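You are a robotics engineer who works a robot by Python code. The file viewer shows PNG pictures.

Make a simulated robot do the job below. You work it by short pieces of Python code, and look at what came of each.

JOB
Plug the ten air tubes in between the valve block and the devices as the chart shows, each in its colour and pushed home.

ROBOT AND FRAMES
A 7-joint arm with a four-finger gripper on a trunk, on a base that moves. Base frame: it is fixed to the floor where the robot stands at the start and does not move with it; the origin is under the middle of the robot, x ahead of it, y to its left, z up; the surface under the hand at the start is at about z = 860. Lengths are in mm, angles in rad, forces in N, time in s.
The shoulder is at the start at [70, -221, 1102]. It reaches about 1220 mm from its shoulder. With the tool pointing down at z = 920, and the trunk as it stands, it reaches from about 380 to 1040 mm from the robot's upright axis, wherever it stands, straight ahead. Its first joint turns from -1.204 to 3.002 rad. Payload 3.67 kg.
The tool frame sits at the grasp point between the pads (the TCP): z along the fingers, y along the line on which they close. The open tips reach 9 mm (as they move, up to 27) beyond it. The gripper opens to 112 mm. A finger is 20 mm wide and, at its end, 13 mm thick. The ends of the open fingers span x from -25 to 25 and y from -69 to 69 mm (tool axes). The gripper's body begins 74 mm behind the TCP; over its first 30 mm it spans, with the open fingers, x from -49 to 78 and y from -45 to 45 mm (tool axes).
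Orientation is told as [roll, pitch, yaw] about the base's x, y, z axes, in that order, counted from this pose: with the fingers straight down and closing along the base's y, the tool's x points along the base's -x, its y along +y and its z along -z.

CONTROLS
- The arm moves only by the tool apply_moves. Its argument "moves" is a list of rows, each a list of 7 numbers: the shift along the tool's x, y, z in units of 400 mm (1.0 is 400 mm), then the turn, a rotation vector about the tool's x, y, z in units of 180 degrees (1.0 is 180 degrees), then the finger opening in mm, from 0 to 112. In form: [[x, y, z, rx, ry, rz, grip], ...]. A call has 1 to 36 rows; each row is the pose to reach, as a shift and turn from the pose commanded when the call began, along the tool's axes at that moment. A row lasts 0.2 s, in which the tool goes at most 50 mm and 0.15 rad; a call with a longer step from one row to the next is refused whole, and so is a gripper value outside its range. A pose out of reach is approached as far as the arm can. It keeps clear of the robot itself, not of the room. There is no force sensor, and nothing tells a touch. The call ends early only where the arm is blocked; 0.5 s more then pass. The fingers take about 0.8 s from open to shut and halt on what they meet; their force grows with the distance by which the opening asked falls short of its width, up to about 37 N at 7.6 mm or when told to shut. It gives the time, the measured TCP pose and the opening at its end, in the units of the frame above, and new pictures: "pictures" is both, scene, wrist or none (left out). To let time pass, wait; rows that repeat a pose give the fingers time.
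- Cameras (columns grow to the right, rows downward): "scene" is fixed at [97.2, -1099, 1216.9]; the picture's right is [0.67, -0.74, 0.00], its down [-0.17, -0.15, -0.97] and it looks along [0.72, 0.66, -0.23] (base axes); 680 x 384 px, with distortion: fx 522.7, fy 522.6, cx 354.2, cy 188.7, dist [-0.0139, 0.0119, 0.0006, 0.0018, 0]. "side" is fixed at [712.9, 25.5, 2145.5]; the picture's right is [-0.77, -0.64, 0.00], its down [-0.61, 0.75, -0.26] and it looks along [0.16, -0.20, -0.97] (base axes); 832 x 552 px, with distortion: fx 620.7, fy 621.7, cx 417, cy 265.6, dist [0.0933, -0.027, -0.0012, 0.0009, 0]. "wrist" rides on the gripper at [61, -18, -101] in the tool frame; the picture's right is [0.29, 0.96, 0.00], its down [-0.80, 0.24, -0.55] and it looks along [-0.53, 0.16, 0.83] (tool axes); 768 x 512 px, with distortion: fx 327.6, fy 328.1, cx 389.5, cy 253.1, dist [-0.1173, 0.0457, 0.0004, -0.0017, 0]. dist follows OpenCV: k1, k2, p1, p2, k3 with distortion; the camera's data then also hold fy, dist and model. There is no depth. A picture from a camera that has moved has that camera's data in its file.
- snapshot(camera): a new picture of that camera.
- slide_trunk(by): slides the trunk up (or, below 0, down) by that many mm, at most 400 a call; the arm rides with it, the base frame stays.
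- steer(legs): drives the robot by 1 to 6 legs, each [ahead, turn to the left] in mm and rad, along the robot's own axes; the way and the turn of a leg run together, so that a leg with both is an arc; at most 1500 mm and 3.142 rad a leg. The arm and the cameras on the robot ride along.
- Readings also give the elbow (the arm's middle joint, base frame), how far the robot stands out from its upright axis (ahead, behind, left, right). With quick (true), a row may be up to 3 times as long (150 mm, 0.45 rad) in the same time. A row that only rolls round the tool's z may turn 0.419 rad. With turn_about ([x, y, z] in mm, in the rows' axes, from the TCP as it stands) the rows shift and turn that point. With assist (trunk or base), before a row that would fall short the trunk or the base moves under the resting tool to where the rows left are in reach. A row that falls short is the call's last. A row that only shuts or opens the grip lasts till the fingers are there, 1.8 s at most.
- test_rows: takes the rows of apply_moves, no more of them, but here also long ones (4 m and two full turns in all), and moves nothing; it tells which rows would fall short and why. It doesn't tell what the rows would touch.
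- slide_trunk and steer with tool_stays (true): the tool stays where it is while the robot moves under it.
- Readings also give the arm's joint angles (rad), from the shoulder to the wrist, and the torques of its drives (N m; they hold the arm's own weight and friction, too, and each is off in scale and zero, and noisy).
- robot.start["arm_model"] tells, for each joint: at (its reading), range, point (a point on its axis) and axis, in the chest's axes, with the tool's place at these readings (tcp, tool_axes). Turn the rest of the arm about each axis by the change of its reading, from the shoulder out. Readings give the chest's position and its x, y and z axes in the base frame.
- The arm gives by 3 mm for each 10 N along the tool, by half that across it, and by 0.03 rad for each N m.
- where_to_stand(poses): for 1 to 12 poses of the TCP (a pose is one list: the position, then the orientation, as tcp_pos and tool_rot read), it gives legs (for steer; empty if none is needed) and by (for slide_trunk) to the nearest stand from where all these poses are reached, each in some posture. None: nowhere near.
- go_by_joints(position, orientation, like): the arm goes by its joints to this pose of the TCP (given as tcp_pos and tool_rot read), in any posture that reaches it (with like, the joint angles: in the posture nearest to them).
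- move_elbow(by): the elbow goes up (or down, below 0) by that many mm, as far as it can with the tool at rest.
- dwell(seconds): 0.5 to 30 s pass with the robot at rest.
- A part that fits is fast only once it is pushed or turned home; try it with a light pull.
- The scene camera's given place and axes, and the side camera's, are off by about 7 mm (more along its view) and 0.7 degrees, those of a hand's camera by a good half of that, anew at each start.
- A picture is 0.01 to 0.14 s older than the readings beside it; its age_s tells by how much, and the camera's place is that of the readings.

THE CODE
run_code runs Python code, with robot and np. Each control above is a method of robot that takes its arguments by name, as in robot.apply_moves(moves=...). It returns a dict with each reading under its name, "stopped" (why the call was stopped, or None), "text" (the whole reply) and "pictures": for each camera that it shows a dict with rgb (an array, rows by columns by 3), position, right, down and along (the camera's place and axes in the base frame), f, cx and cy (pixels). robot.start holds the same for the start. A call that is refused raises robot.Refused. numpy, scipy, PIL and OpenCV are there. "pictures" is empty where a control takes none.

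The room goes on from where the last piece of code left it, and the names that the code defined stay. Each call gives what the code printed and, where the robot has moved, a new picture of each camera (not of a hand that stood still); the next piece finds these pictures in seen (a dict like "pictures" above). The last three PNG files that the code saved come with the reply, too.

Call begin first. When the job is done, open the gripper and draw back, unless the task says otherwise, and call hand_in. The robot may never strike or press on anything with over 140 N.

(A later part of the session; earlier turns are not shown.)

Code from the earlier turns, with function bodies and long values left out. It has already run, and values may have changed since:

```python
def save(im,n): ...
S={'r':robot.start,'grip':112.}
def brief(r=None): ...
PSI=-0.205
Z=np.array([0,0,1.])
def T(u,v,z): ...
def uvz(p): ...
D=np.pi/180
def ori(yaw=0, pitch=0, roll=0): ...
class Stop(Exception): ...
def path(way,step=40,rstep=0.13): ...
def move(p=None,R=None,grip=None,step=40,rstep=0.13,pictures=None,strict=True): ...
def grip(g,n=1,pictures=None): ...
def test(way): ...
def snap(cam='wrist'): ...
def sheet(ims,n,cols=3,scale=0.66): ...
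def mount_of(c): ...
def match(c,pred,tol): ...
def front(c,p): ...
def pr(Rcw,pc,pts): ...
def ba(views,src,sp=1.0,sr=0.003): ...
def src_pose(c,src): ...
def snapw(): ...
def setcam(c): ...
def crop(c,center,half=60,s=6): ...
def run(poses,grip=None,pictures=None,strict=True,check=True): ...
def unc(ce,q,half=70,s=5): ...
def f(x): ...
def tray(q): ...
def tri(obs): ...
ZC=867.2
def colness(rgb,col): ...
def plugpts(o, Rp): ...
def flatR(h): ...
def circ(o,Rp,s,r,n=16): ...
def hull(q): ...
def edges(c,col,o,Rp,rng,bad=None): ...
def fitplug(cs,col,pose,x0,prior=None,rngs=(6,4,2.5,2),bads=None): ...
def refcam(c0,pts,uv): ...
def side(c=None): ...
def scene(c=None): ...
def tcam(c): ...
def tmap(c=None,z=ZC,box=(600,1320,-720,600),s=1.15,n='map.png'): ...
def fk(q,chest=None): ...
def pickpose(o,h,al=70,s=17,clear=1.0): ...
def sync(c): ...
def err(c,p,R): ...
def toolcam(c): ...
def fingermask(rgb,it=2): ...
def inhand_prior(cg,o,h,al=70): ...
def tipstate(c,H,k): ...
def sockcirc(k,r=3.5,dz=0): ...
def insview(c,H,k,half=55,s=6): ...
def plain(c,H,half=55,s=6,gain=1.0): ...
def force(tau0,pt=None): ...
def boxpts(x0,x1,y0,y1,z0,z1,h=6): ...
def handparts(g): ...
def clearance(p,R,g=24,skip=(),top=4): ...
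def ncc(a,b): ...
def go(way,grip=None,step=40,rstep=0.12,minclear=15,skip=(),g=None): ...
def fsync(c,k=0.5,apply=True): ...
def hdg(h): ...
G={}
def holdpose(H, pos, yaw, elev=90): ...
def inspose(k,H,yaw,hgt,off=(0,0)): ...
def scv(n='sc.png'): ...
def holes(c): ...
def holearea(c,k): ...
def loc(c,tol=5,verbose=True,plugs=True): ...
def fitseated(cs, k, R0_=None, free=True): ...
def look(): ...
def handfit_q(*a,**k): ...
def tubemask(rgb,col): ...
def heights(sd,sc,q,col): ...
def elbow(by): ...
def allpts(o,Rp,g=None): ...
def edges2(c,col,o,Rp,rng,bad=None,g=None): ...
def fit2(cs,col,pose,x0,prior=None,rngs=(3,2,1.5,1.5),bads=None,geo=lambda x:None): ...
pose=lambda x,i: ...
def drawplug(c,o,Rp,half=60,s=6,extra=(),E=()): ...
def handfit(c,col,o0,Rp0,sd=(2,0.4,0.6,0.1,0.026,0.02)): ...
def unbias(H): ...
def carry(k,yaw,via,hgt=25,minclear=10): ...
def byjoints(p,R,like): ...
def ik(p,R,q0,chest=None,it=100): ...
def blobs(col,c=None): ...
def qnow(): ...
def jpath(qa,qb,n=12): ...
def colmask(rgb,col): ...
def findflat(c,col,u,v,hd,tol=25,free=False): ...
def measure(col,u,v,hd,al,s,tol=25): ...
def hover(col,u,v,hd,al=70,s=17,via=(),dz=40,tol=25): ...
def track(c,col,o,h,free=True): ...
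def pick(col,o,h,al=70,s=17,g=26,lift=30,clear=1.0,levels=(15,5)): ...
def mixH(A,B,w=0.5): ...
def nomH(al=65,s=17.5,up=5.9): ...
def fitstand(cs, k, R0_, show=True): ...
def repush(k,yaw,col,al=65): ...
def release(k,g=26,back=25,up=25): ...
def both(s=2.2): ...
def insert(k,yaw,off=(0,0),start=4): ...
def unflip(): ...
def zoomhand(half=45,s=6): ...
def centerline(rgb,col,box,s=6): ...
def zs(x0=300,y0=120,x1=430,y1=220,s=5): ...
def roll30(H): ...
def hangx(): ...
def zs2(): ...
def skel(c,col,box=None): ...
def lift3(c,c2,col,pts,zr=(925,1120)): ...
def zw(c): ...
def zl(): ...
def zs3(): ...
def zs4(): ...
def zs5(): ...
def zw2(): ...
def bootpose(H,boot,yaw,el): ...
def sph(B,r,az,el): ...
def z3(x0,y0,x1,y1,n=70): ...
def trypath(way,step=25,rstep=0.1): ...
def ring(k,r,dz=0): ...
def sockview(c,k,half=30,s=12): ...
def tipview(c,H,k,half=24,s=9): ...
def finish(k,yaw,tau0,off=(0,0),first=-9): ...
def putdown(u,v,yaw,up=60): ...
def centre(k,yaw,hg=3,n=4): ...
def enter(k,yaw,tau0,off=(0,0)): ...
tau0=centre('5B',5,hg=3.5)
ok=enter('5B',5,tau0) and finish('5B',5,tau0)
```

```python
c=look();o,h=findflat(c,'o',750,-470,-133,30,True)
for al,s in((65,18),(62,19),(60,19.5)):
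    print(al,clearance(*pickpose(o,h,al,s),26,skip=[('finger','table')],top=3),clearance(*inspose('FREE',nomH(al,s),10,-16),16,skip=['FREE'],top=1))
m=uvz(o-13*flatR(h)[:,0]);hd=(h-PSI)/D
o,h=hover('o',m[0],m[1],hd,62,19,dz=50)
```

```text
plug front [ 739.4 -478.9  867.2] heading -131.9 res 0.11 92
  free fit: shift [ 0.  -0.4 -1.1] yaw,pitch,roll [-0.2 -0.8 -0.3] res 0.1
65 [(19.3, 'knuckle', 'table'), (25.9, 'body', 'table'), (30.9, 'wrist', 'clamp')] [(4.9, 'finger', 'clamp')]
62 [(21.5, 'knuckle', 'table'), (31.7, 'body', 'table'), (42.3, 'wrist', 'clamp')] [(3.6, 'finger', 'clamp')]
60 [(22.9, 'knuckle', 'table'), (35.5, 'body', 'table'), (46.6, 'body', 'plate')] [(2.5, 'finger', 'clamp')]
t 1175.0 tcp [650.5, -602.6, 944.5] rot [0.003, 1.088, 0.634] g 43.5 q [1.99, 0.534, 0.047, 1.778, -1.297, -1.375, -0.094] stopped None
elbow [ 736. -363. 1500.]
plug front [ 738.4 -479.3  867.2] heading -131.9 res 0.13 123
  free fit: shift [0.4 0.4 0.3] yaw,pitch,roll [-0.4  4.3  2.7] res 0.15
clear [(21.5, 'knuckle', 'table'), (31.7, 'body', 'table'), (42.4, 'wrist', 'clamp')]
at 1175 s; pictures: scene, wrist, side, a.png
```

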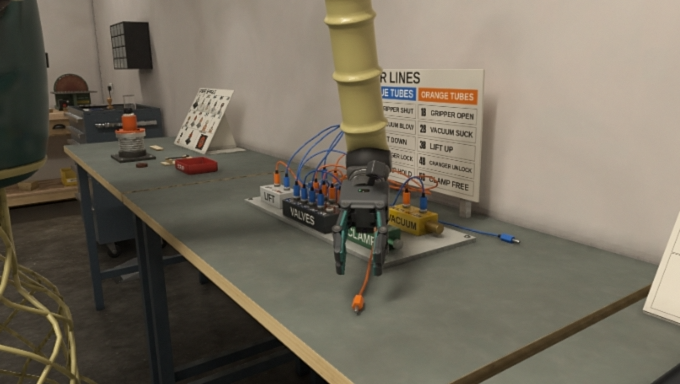

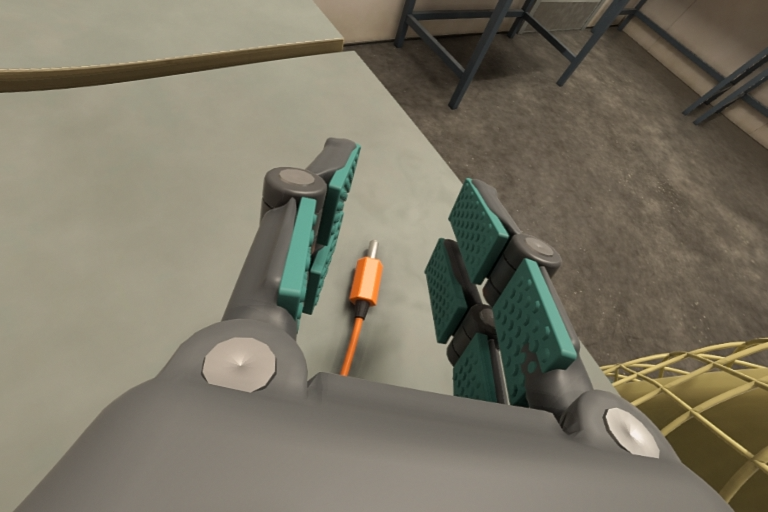

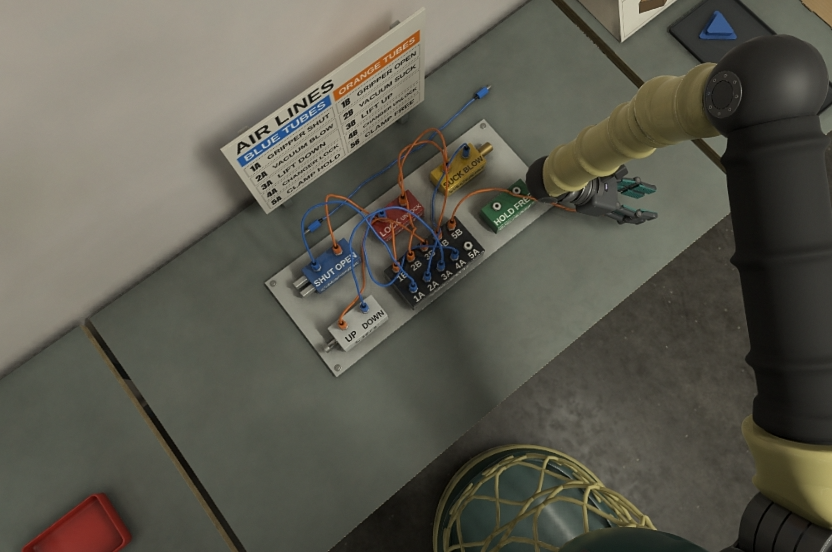

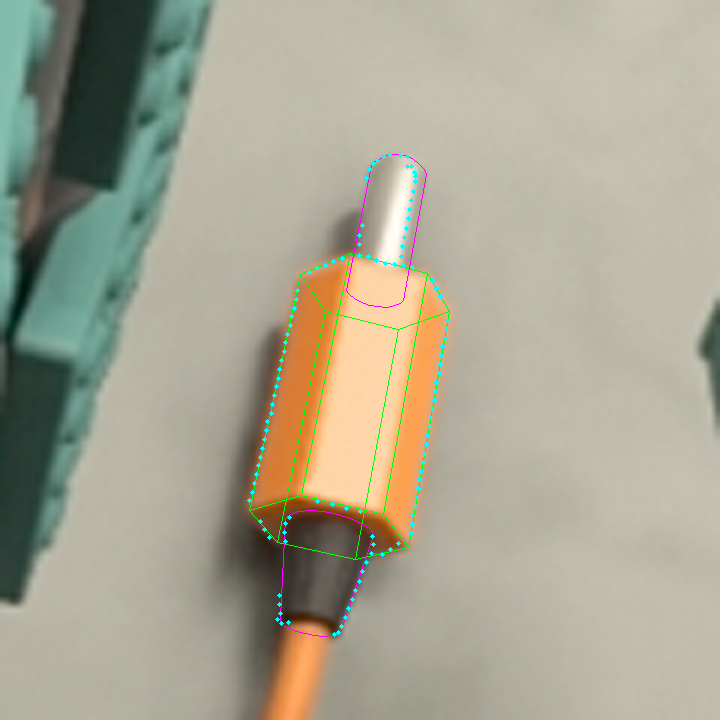

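```python
pick('o',o,h,64,18.5,g=26,lift=20,levels=(25,12,5))
G['H']=mixH(G['H'],G['H0'],0.5);H=G['H']
B=np.array([968,-145,957.])
way=[bootpose(H,sph(B,r,az,el),yaw,e) for r,az,el,yaw,e in[(376,-124,4,52,8),(378,-123,25,54,14),(388,-121,52,56,12)]]
print(trypath(way));go(way,step=18,rstep=0.08,minclear=10);brief();print('elbow',uvz(S['r']['elbow']).round())
save(both(),'x.png')
```

```text
plug front [ 739.2 -479.2  867.2] heading -131.8 res 0.16 n 136 | free dz 0.6 ypr [-0.1 -0.2 -0.4] res 0.14
 err (array([ 0.53, -0.4 ,  1.18]), array([ 0.0014, -0.0043, -0.0012]))
plug front [ 739.3 -479.3  867.2] heading -131.8 res 0.13 n 139 | free dz 0.0 ypr [ 0.  -0.1  0.4] res 0.13
 err (array([-0.99,  0.2 ,  0.9 ]), array([ 0.0012, -0.0041, -0.0037]))
plug front [ 740.5 -478.9  867.2] heading -131.8 res 0.15 n 134 | free dz -0.9 ypr [ 0.1 -0.2  0.3] res 0.10
 err (array([ 0.18,  0.58, -0.27]), array([-0.0045,  0.0027,  0.0058]))
 err (array([-0.88,  0.59, -0.3 ]), array([ 0.0004,  0.0011, -0.0016])) F [1.4 2.  1.2]
plug front [ 740.1 -478.9  867.2] heading -131.9 res 0.16 n 129 | free dz -0.2 ypr [ 0.  -0.1  1.3] res 0.13
width 16.0
width 16.0
hand: shift [ 0.11 -0.02 -0.18] turn deg [ 0.4  0.4 -0.4] res 0.25 97 tip [-4.75  0.29 54.3 ]
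every row is in reach
t 1185.4 tcp [748.2, -523.7, 1288.5] rot [0.003, 0.91, 0.776] g 16.0 q [2.602, 0.454, 0.129, 1.906, -1.122, -1.616, -0.431] stopped None
elbow [ 584. -325. 1735.]
at 1185 s; pictures: scene, wrist, side, a.png, x.png
```

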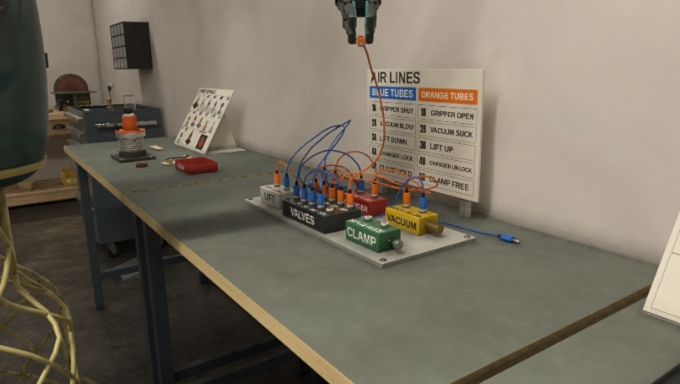

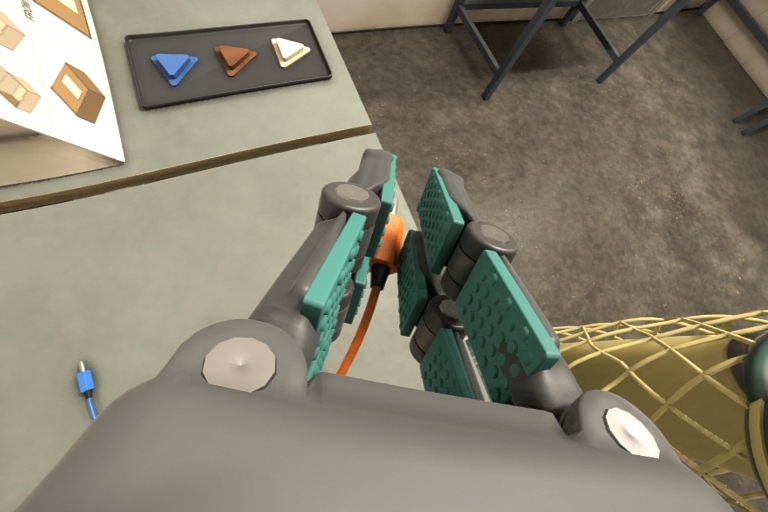

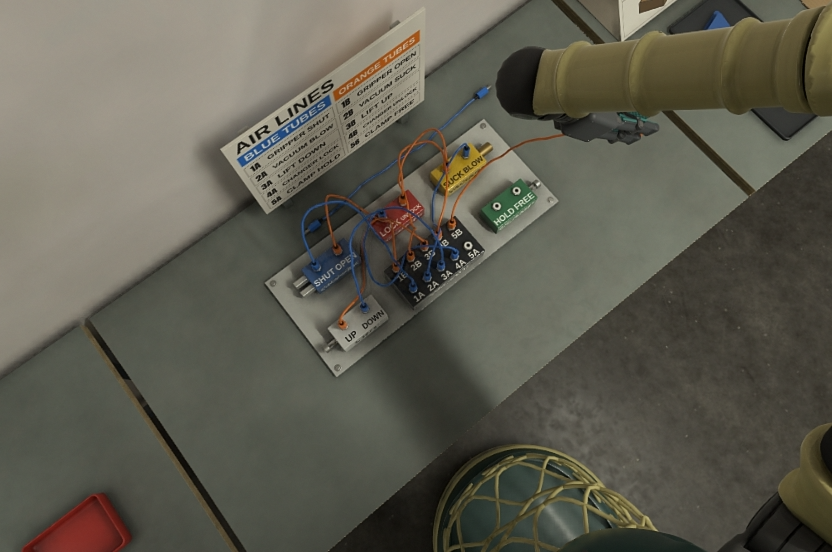

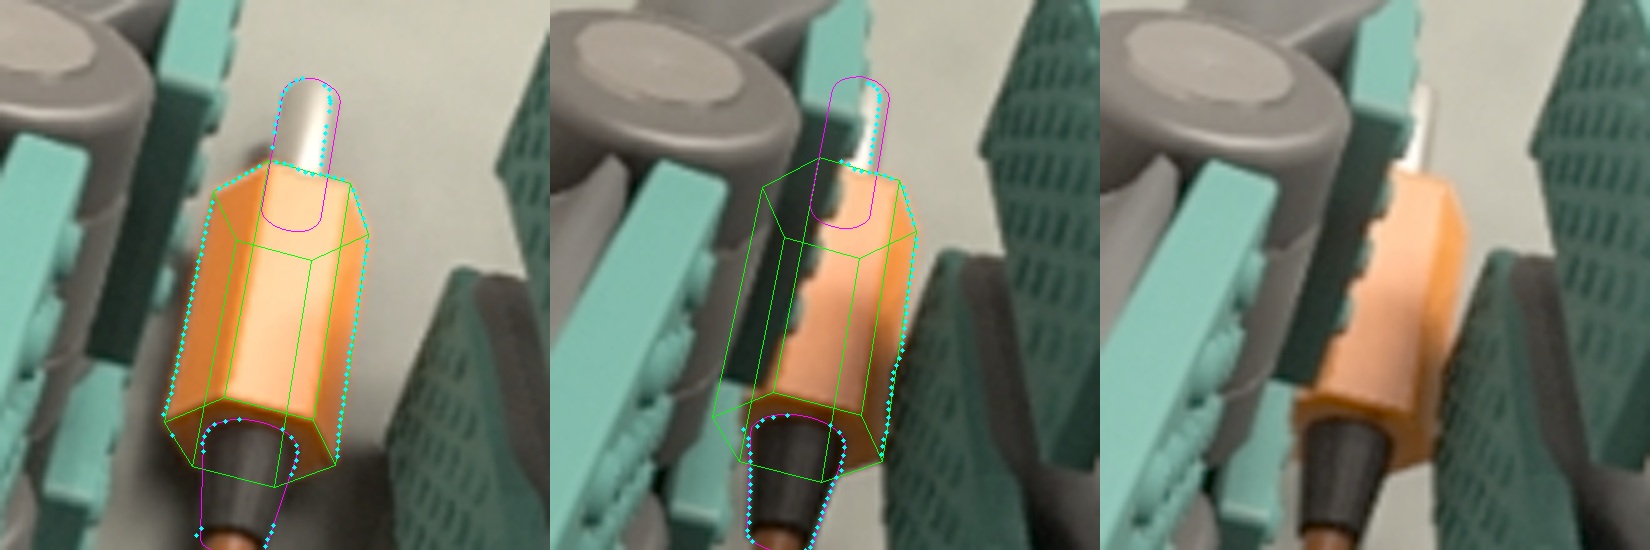

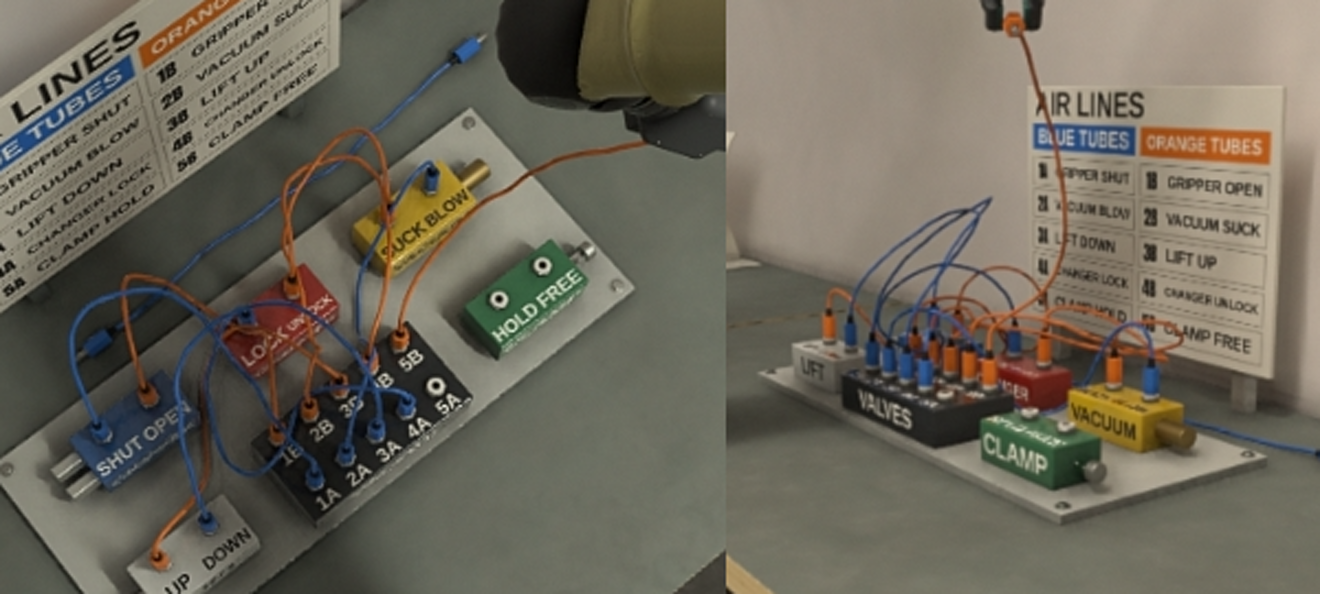

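```python
way=[bootpose(H,sph(B,r,az,el),yaw,e) for r,az,el,yaw,e in[(398,-100,66,60,5),(400,-55,70,70,5)]]
print(trypath(way));go(way,step=15,rstep=0.08,minclear=10);brief()
im1=both()
way=[bootpose(H,sph(B,r,az,el),yaw,e) for r,az,el,yaw,e in[(330,-75,62,60,45),(255,-95,48,40,75),(205,-106,32,20,88)]]
print(trypath(way));go(way,step=15,rstep=0.08,minclear=10);brief();print('elbow',uvz(S['r']['elbow']).round())
save(np.vstack([im1,both()]),'x.png')
```

```text
every row is in reach
t 1189.7 tcp [967.1, -472.8, 1358.8] rot [-0.006, 1.039, 1.011] g 16.0 q [2.381, 0.159, 0.223, 1.422, -1.129, -1.702, -0.787] stopped None
every row is in reach
t 1195.9 tcp [810.4, -496.0, 1060.3] rot [0.002, -0.411, 0.144] g 16.0 q [2.578, 0.737, -0.12, 2.093, -1.417, -0.188, 0.426] stopped None
elbow [ 549. -452. 1657.]
at 1196 s; pictures: scene, wrist, side, x.png
```

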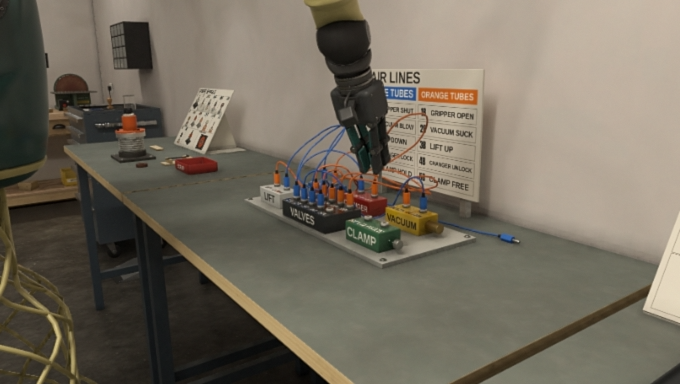

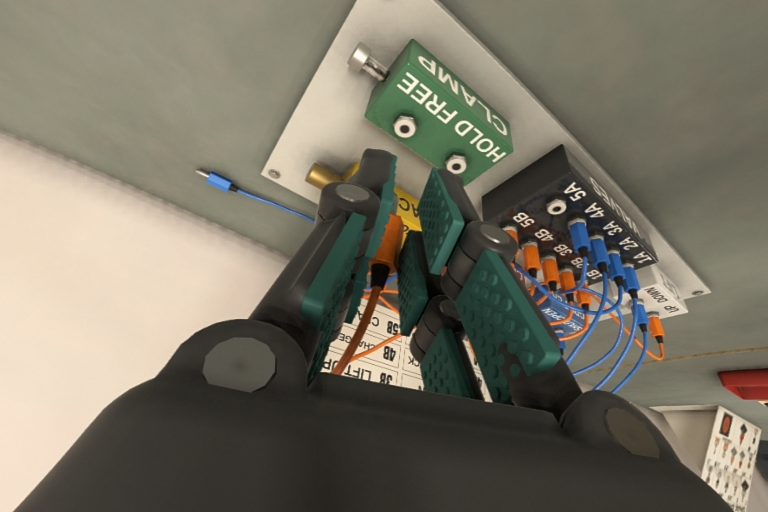

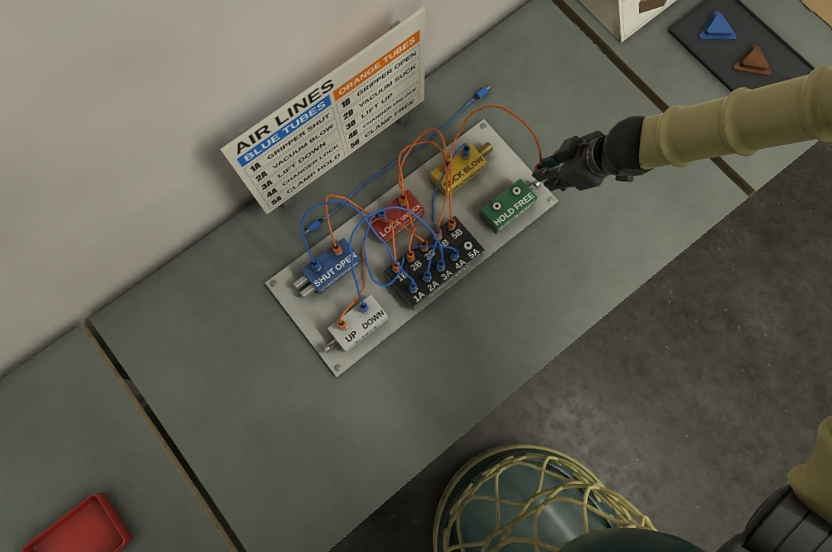

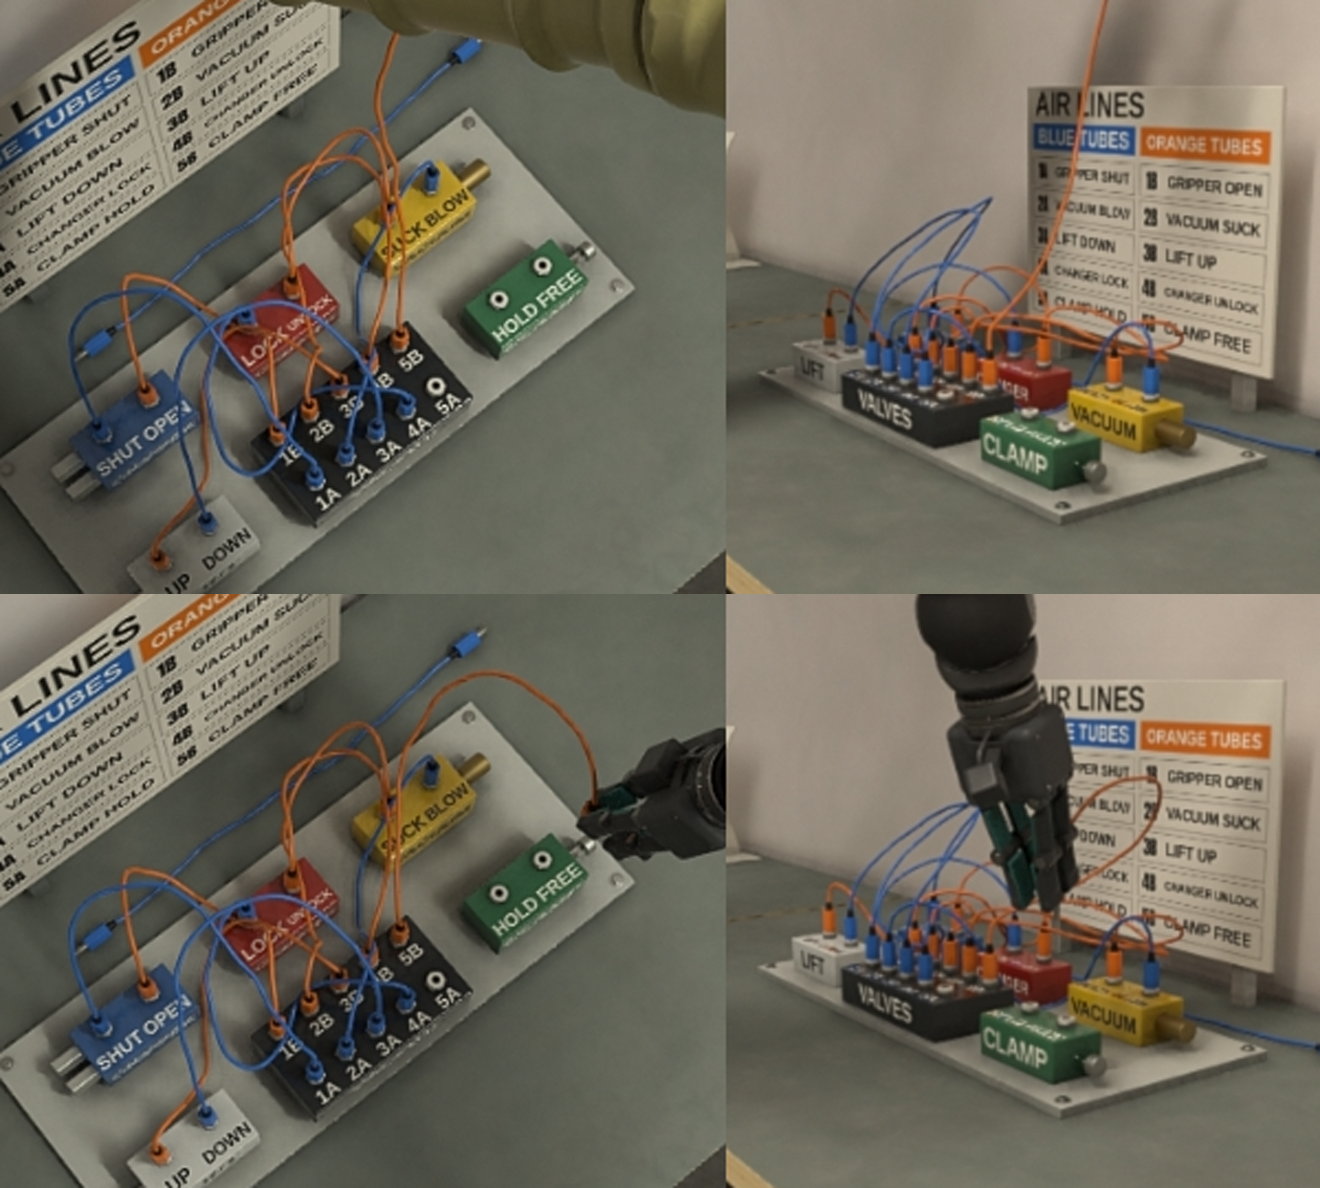

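```python
elbow(-120);fsync(look(),0.7)
c=carry('FREE',18,[(932,-302,975,18,90)],hgt=14,minclear=3)
save(both(),'x.png')
```

```text
t 1197.5 tcp [809.3, -497.6, 1060.9] rot [0.002, -0.411, 0.144] g 16.0 q [2.581, 1.091, 0.113, 2.093, -1.646, -0.569, 0.464] stopped None
elbow [ 474. -564. 1539.]
final clear [(4.9, 'finger', 'clamp'), (13.0, 'finger', 'clamprod'), (30.1, 'finger', 'HOLD')]
t 1198.9 tcp [833.0, -487.3, 980.7] rot [-0.007, -0.449, 0.111] g 16.0 q [2.302, 1.058, 0.243, 2.039, -1.962, -0.463, 0.777] stopped None
elbow [ 534. -549. 1501.]
(array([ 0.51864423,  0.28186886, 14.96375581]), array([ 0.09, -0.07])) 3
hand: shift [ 0.1  -0.08 -0.32] turn deg [-4.7 -0.  -0.2] res 0.14 72 tip [-4.63  0.19 54.22]
was [-4.48  0.12 53.97]
at 1199 s; pictures: scene, wrist, side, sc.png, b.png, x.png
```

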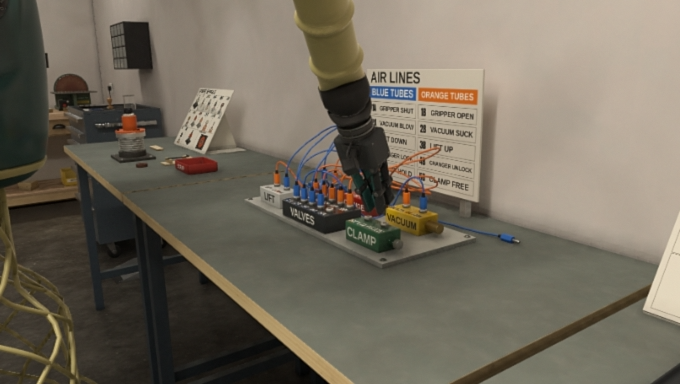

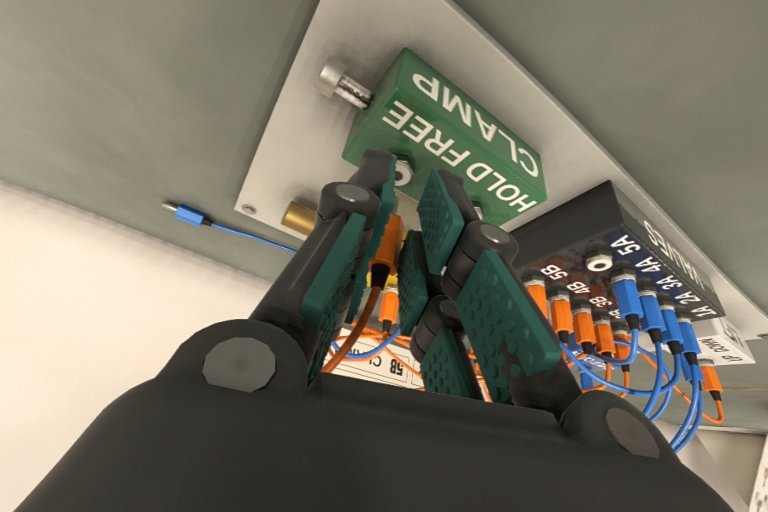

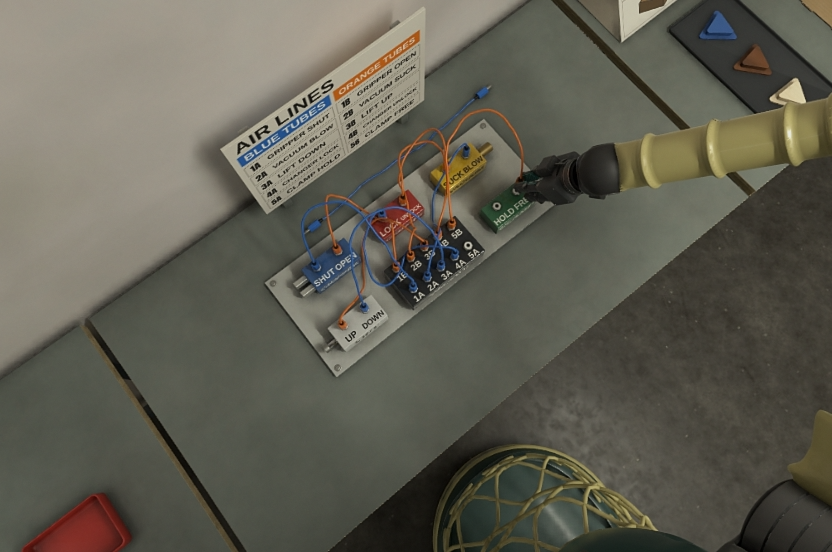

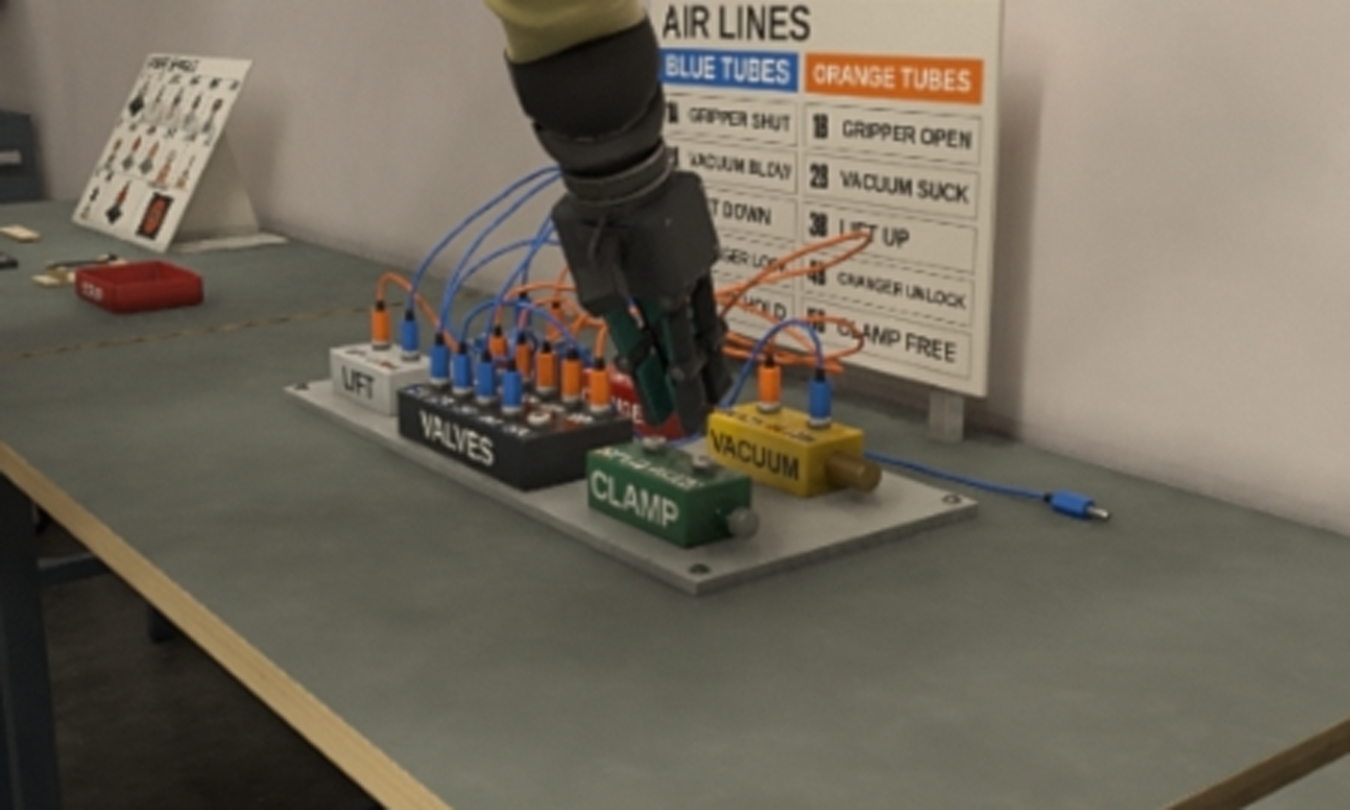

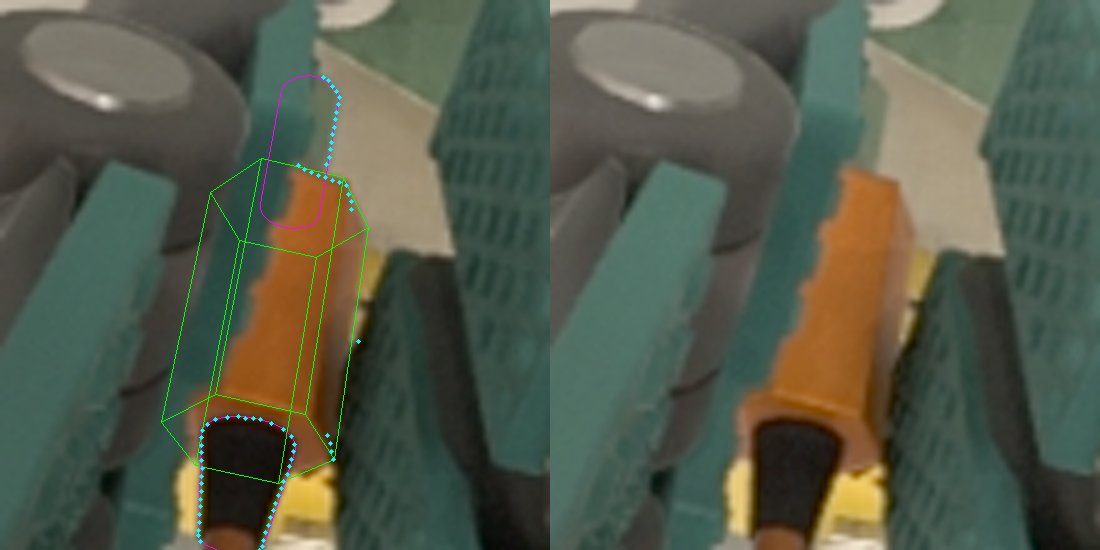

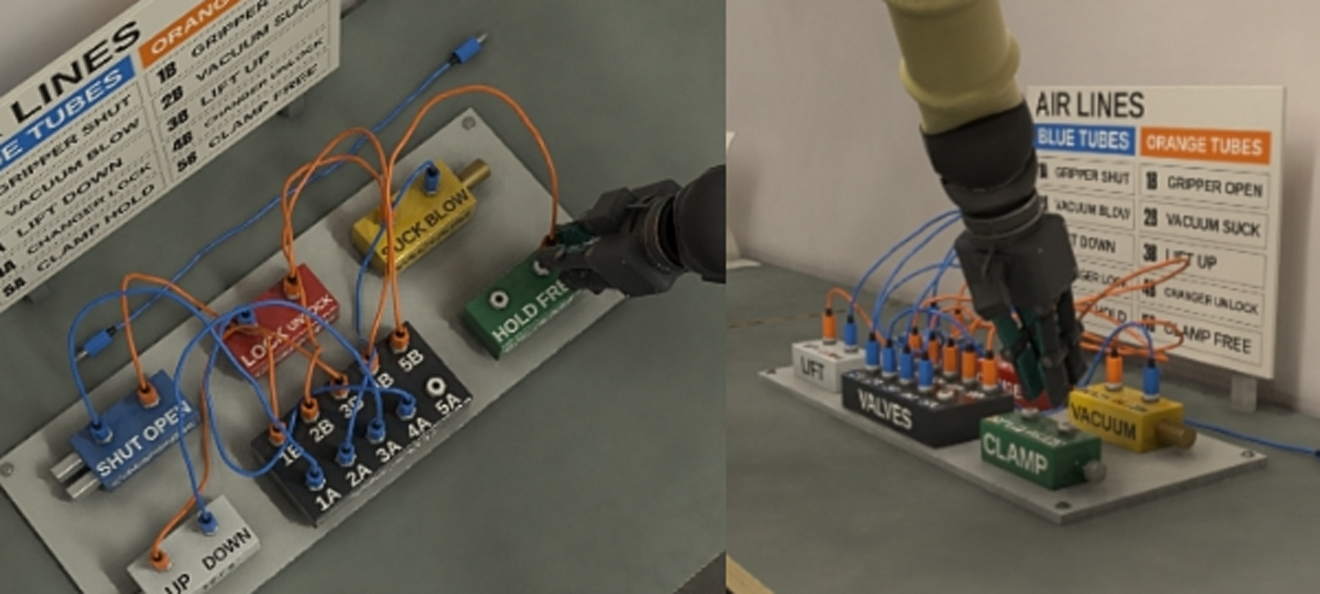

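```python
G['H']=mixH(G['H'],G['H3'],0.4)
tau0=centre('FREE',18,hg=3.5)
ok=enter('FREE',18,tau0) and finish('FREE',18,tau0)
if ok:
    c=release('FREE',26,25,25);sheet([G['seat']],'b.png',1,1)
```

```text
['5A'] ['4A', '5B']
[-0.72 -0.34  3.36] [-0.02 -0.03] ['5A'] ['4A']
[ 0.25 -0.28  4.31] [ 0.03 -0.1 ] ['5A'] ['4A', '5B']
0 [ 0.51 -0.59  0.24] 2 [ 2.8  0.7 -2.7]
-2.5 [-0.23 -0.54 -1.69] 2 [ 1.2  0.  -1.7]
-5 [-0.13 -0.4  -3.89] 2 [ 1.1 -0.3  0.3]
-9 tip [-0.4  -0.97 -6.73] refit [ 0.51 -0.63 -6.94] F [ 0.5 -1.9  1. ] w 16.0 n 2
-24 tip [  0.15  -0.73 -15.58] refit [  0.04  -0.61 -15.65] F [ 2.6 -2.3 12.8] w 16.0 n 2
-26 tip [  0.21  -0.78 -15.71] refit [  0.08  -0.66 -15.77] F [ 1.8 -0.3 14.3] w 16.0 n 2
-13.5 tip [  0.16   0.04 -15.8 ] refit [  0.05   0.29 -15.83] F [ 2.5 -0.1 -6. ] w 16.0 n 3
-23 tip [  0.22  -0.15 -15.77] refit [  0.06   0.11 -15.83] F [ 1.9 -2.1  9.1] w 16.0 n 3
FREE HOME
FREE offset [ 0.15 -0.05  0.55] roll 31.3 tilt [-0.1 -0.4] res 0.22 93
at 1211 s; pictures: scene, wrist, side, c.png, a.png, b.png
```

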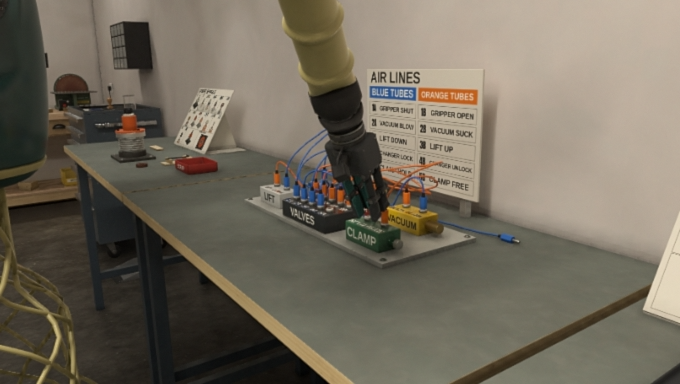

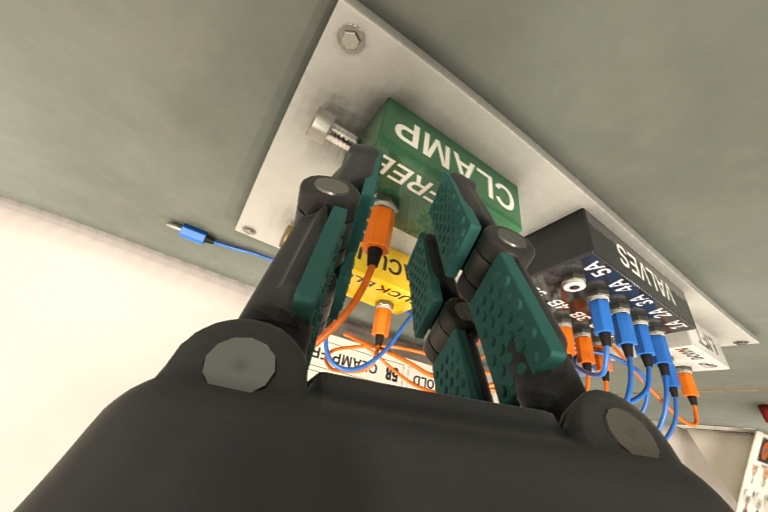

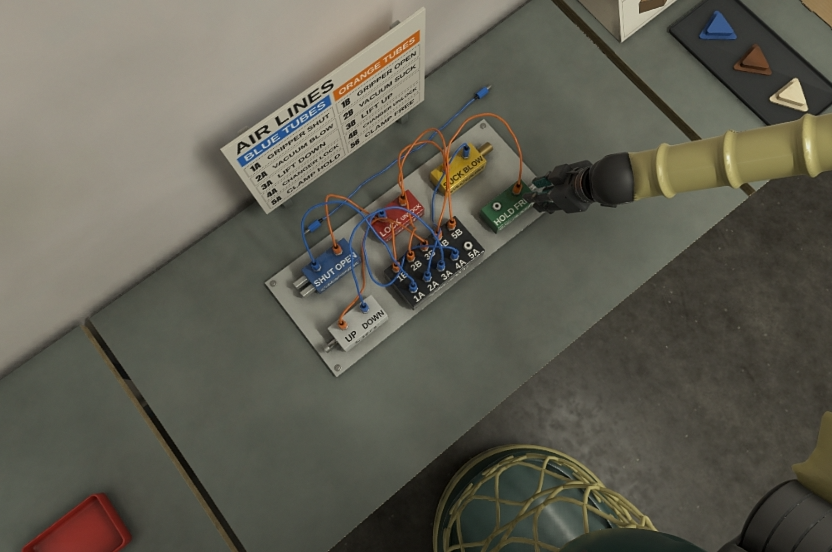

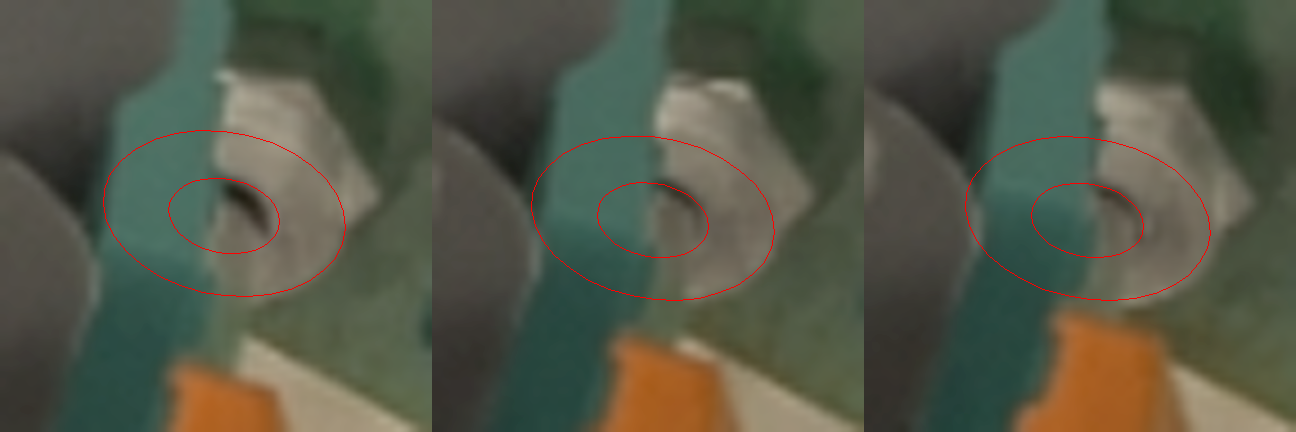

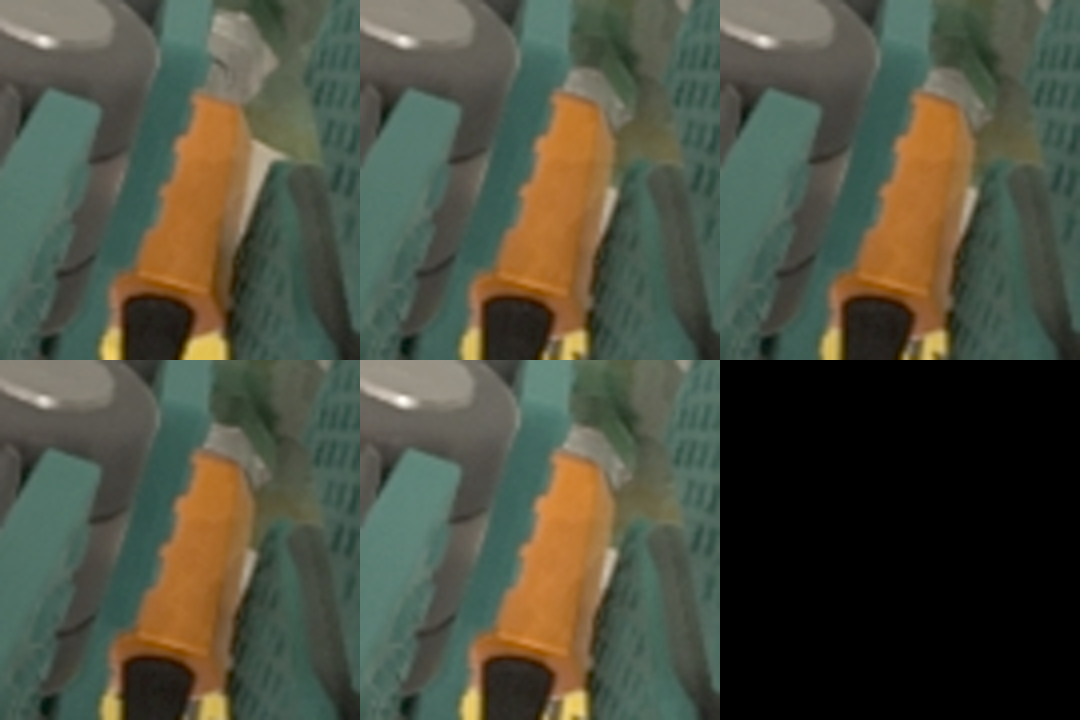

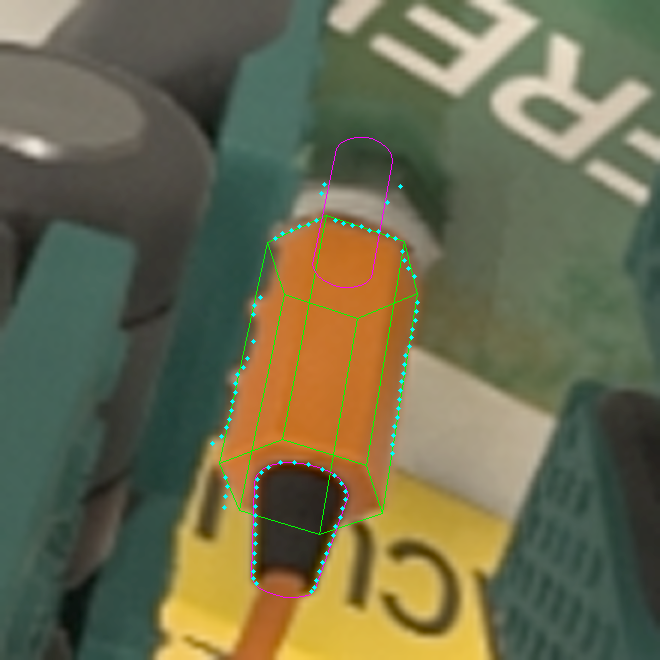

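```python
move(S['p']+G['x']*50+20*Z,step=15)
hd=-87;o_=T(1176,-415,ZC)+13*flatR(PSI+hd*D)[:,0];p,R=pickpose(o_,PSI+hd*D,10,22);print(clearance(p,R,26,skip=[('finger','table')]))
way=[(T(860,-450,1080),ori(50,-10)),(T(1100,-520,1080),ori(90,0)),(p+T(0,-30,110),R),(p+[0,0,50],R)]
print(trypath(way));go(way,grip=44);brief();print('elbow',uvz(S['r']['elbow']).round())
o,h=measure('b',1176,-415,-87,10,22);save(both(),'x.png')
```

```text
[(35.2, 'finger', 'plate'), (44.4, 'knuckle', 'plate'), (45.6, 'knuckle', 'table'), (54.2, 'wrist', 'sign')]
every row is in reach
t 1216.9 tcp [1066.4, -658.2, 939.9] rot [-0.001, 0.176, 1.417] g 43.4 q [1.756, 0.56, 0.492, 0.911, -0.932, -0.986, -1.51] stopped None
elbow [ 761. -362. 1398.]
plug front [1176.9 -426.3  867.2] heading -88.7 res 0.13 146
  free fit: shift [-0.   0.2 -0.5] yaw,pitch,roll [ 0.1 -1.1 -3.3] res 0.12
clear [(33.6, 'finger', 'plate'), (43.1, 'knuckle', 'plate'), (45.6, 'knuckle', 'table')]
at 1217 s; pictures: scene, wrist, side, a.png, x.png
```

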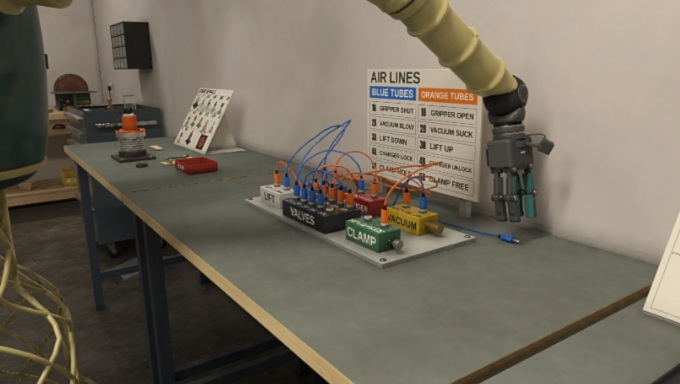

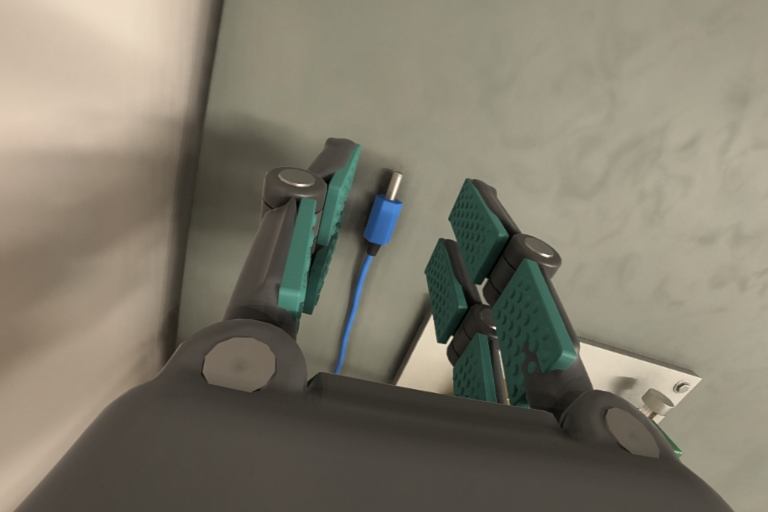

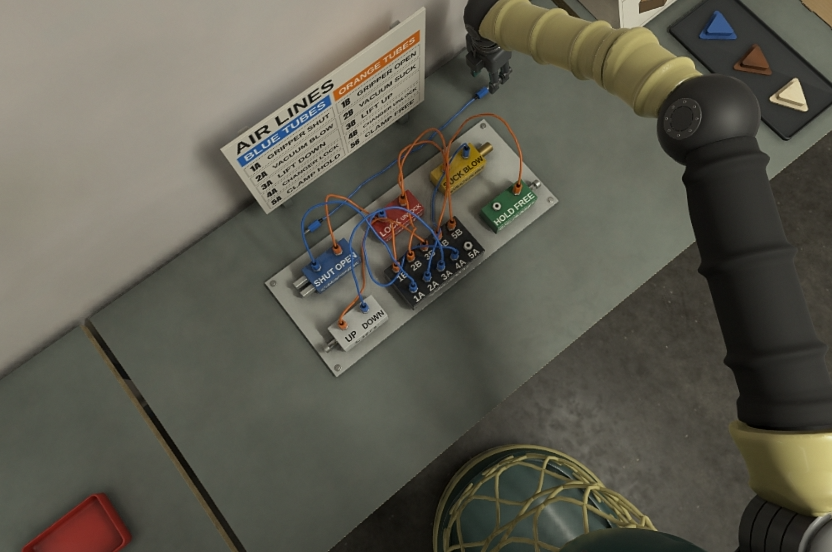

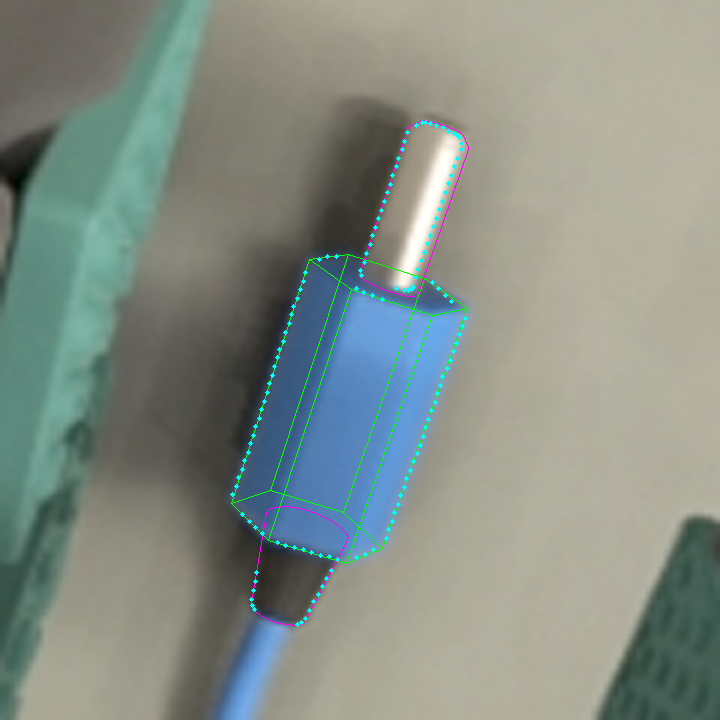

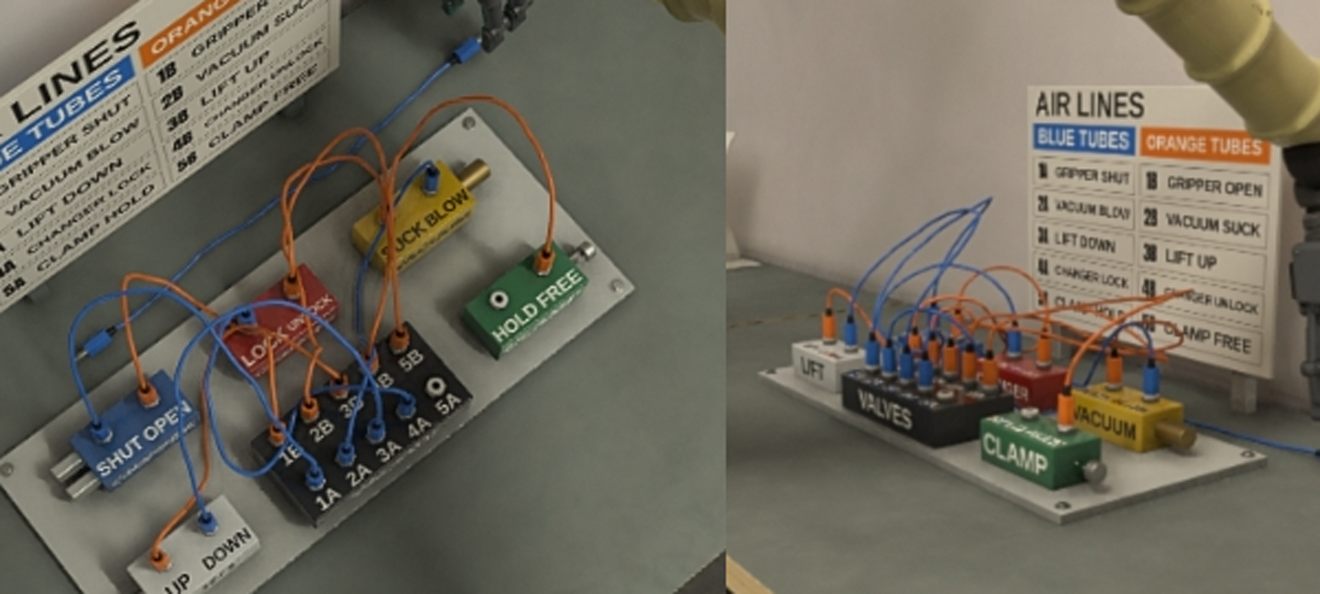

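```python
pick('b',o,h,10,22,g=28,lift=12,levels=(15,5))
G['H']=G['H0'];H=G['H']
way=[holdpose(H,T(*w[:3]),*w[3:]) for w in [(1175,-520,878,90,0),(1150,-595,878,75,0),(1080,-630,878,55,0),(980,-640,878,42,0)]]
print(trypath(way));go(way,step=15,rstep=0.06,minclear=6);brief();print('elbow',uvz(S['r']['elbow']).round())
scv()
```

```text
plug front [1176.7 -426.2  867.2] heading -88.7 res 0.12 n 167 | free dz 0.6 ypr [ 0.1 -1.1 -1.1] res 0.10
 err (array([-1.21,  0.81,  0.18]), array([0.0018, 0.0029, 0.0041]))
plug front [1177.  -426.7  867.2] heading -88.8 res 0.12 n 177 | free dz 0.2 ypr [ 0.2 -1.2 -1.5] res 0.12
 err (array([ 0.11,  0.03, -0.14]), array([-0.0032, -0.0014, -0.0045]))
 err (array([-0.29,  0.28,  0.02]), array([-0.0027, -0.0012, -0.003 ])) F [ 0.6 -0.   1.2]
plug front [1176.7 -426.   867.2] heading -88.7 res 0.15 n 182 | free dz -0.3 ypr [ 0.1 -1.4 -1.7] res 0.13
width 16.2
width 16.2
hand: shift [ 0.25 -0.06 -0.21] turn deg [-0.4 -0.6 -0.3] res 0.14 103 tip [13.1   0.23 26.12]
every row is in reach
t 1226.8 tcp [830.7, -824.7, 901.0] rot [-0.001, 0.174, 0.529] g 16.2 q [1.862, 0.894, 0.328, 1.087, -0.937, -0.963, -0.86] stopped None
elbow [ 644. -498. 1413.]
at 1227 s; pictures: scene, wrist, side, a.png, sc.png
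```

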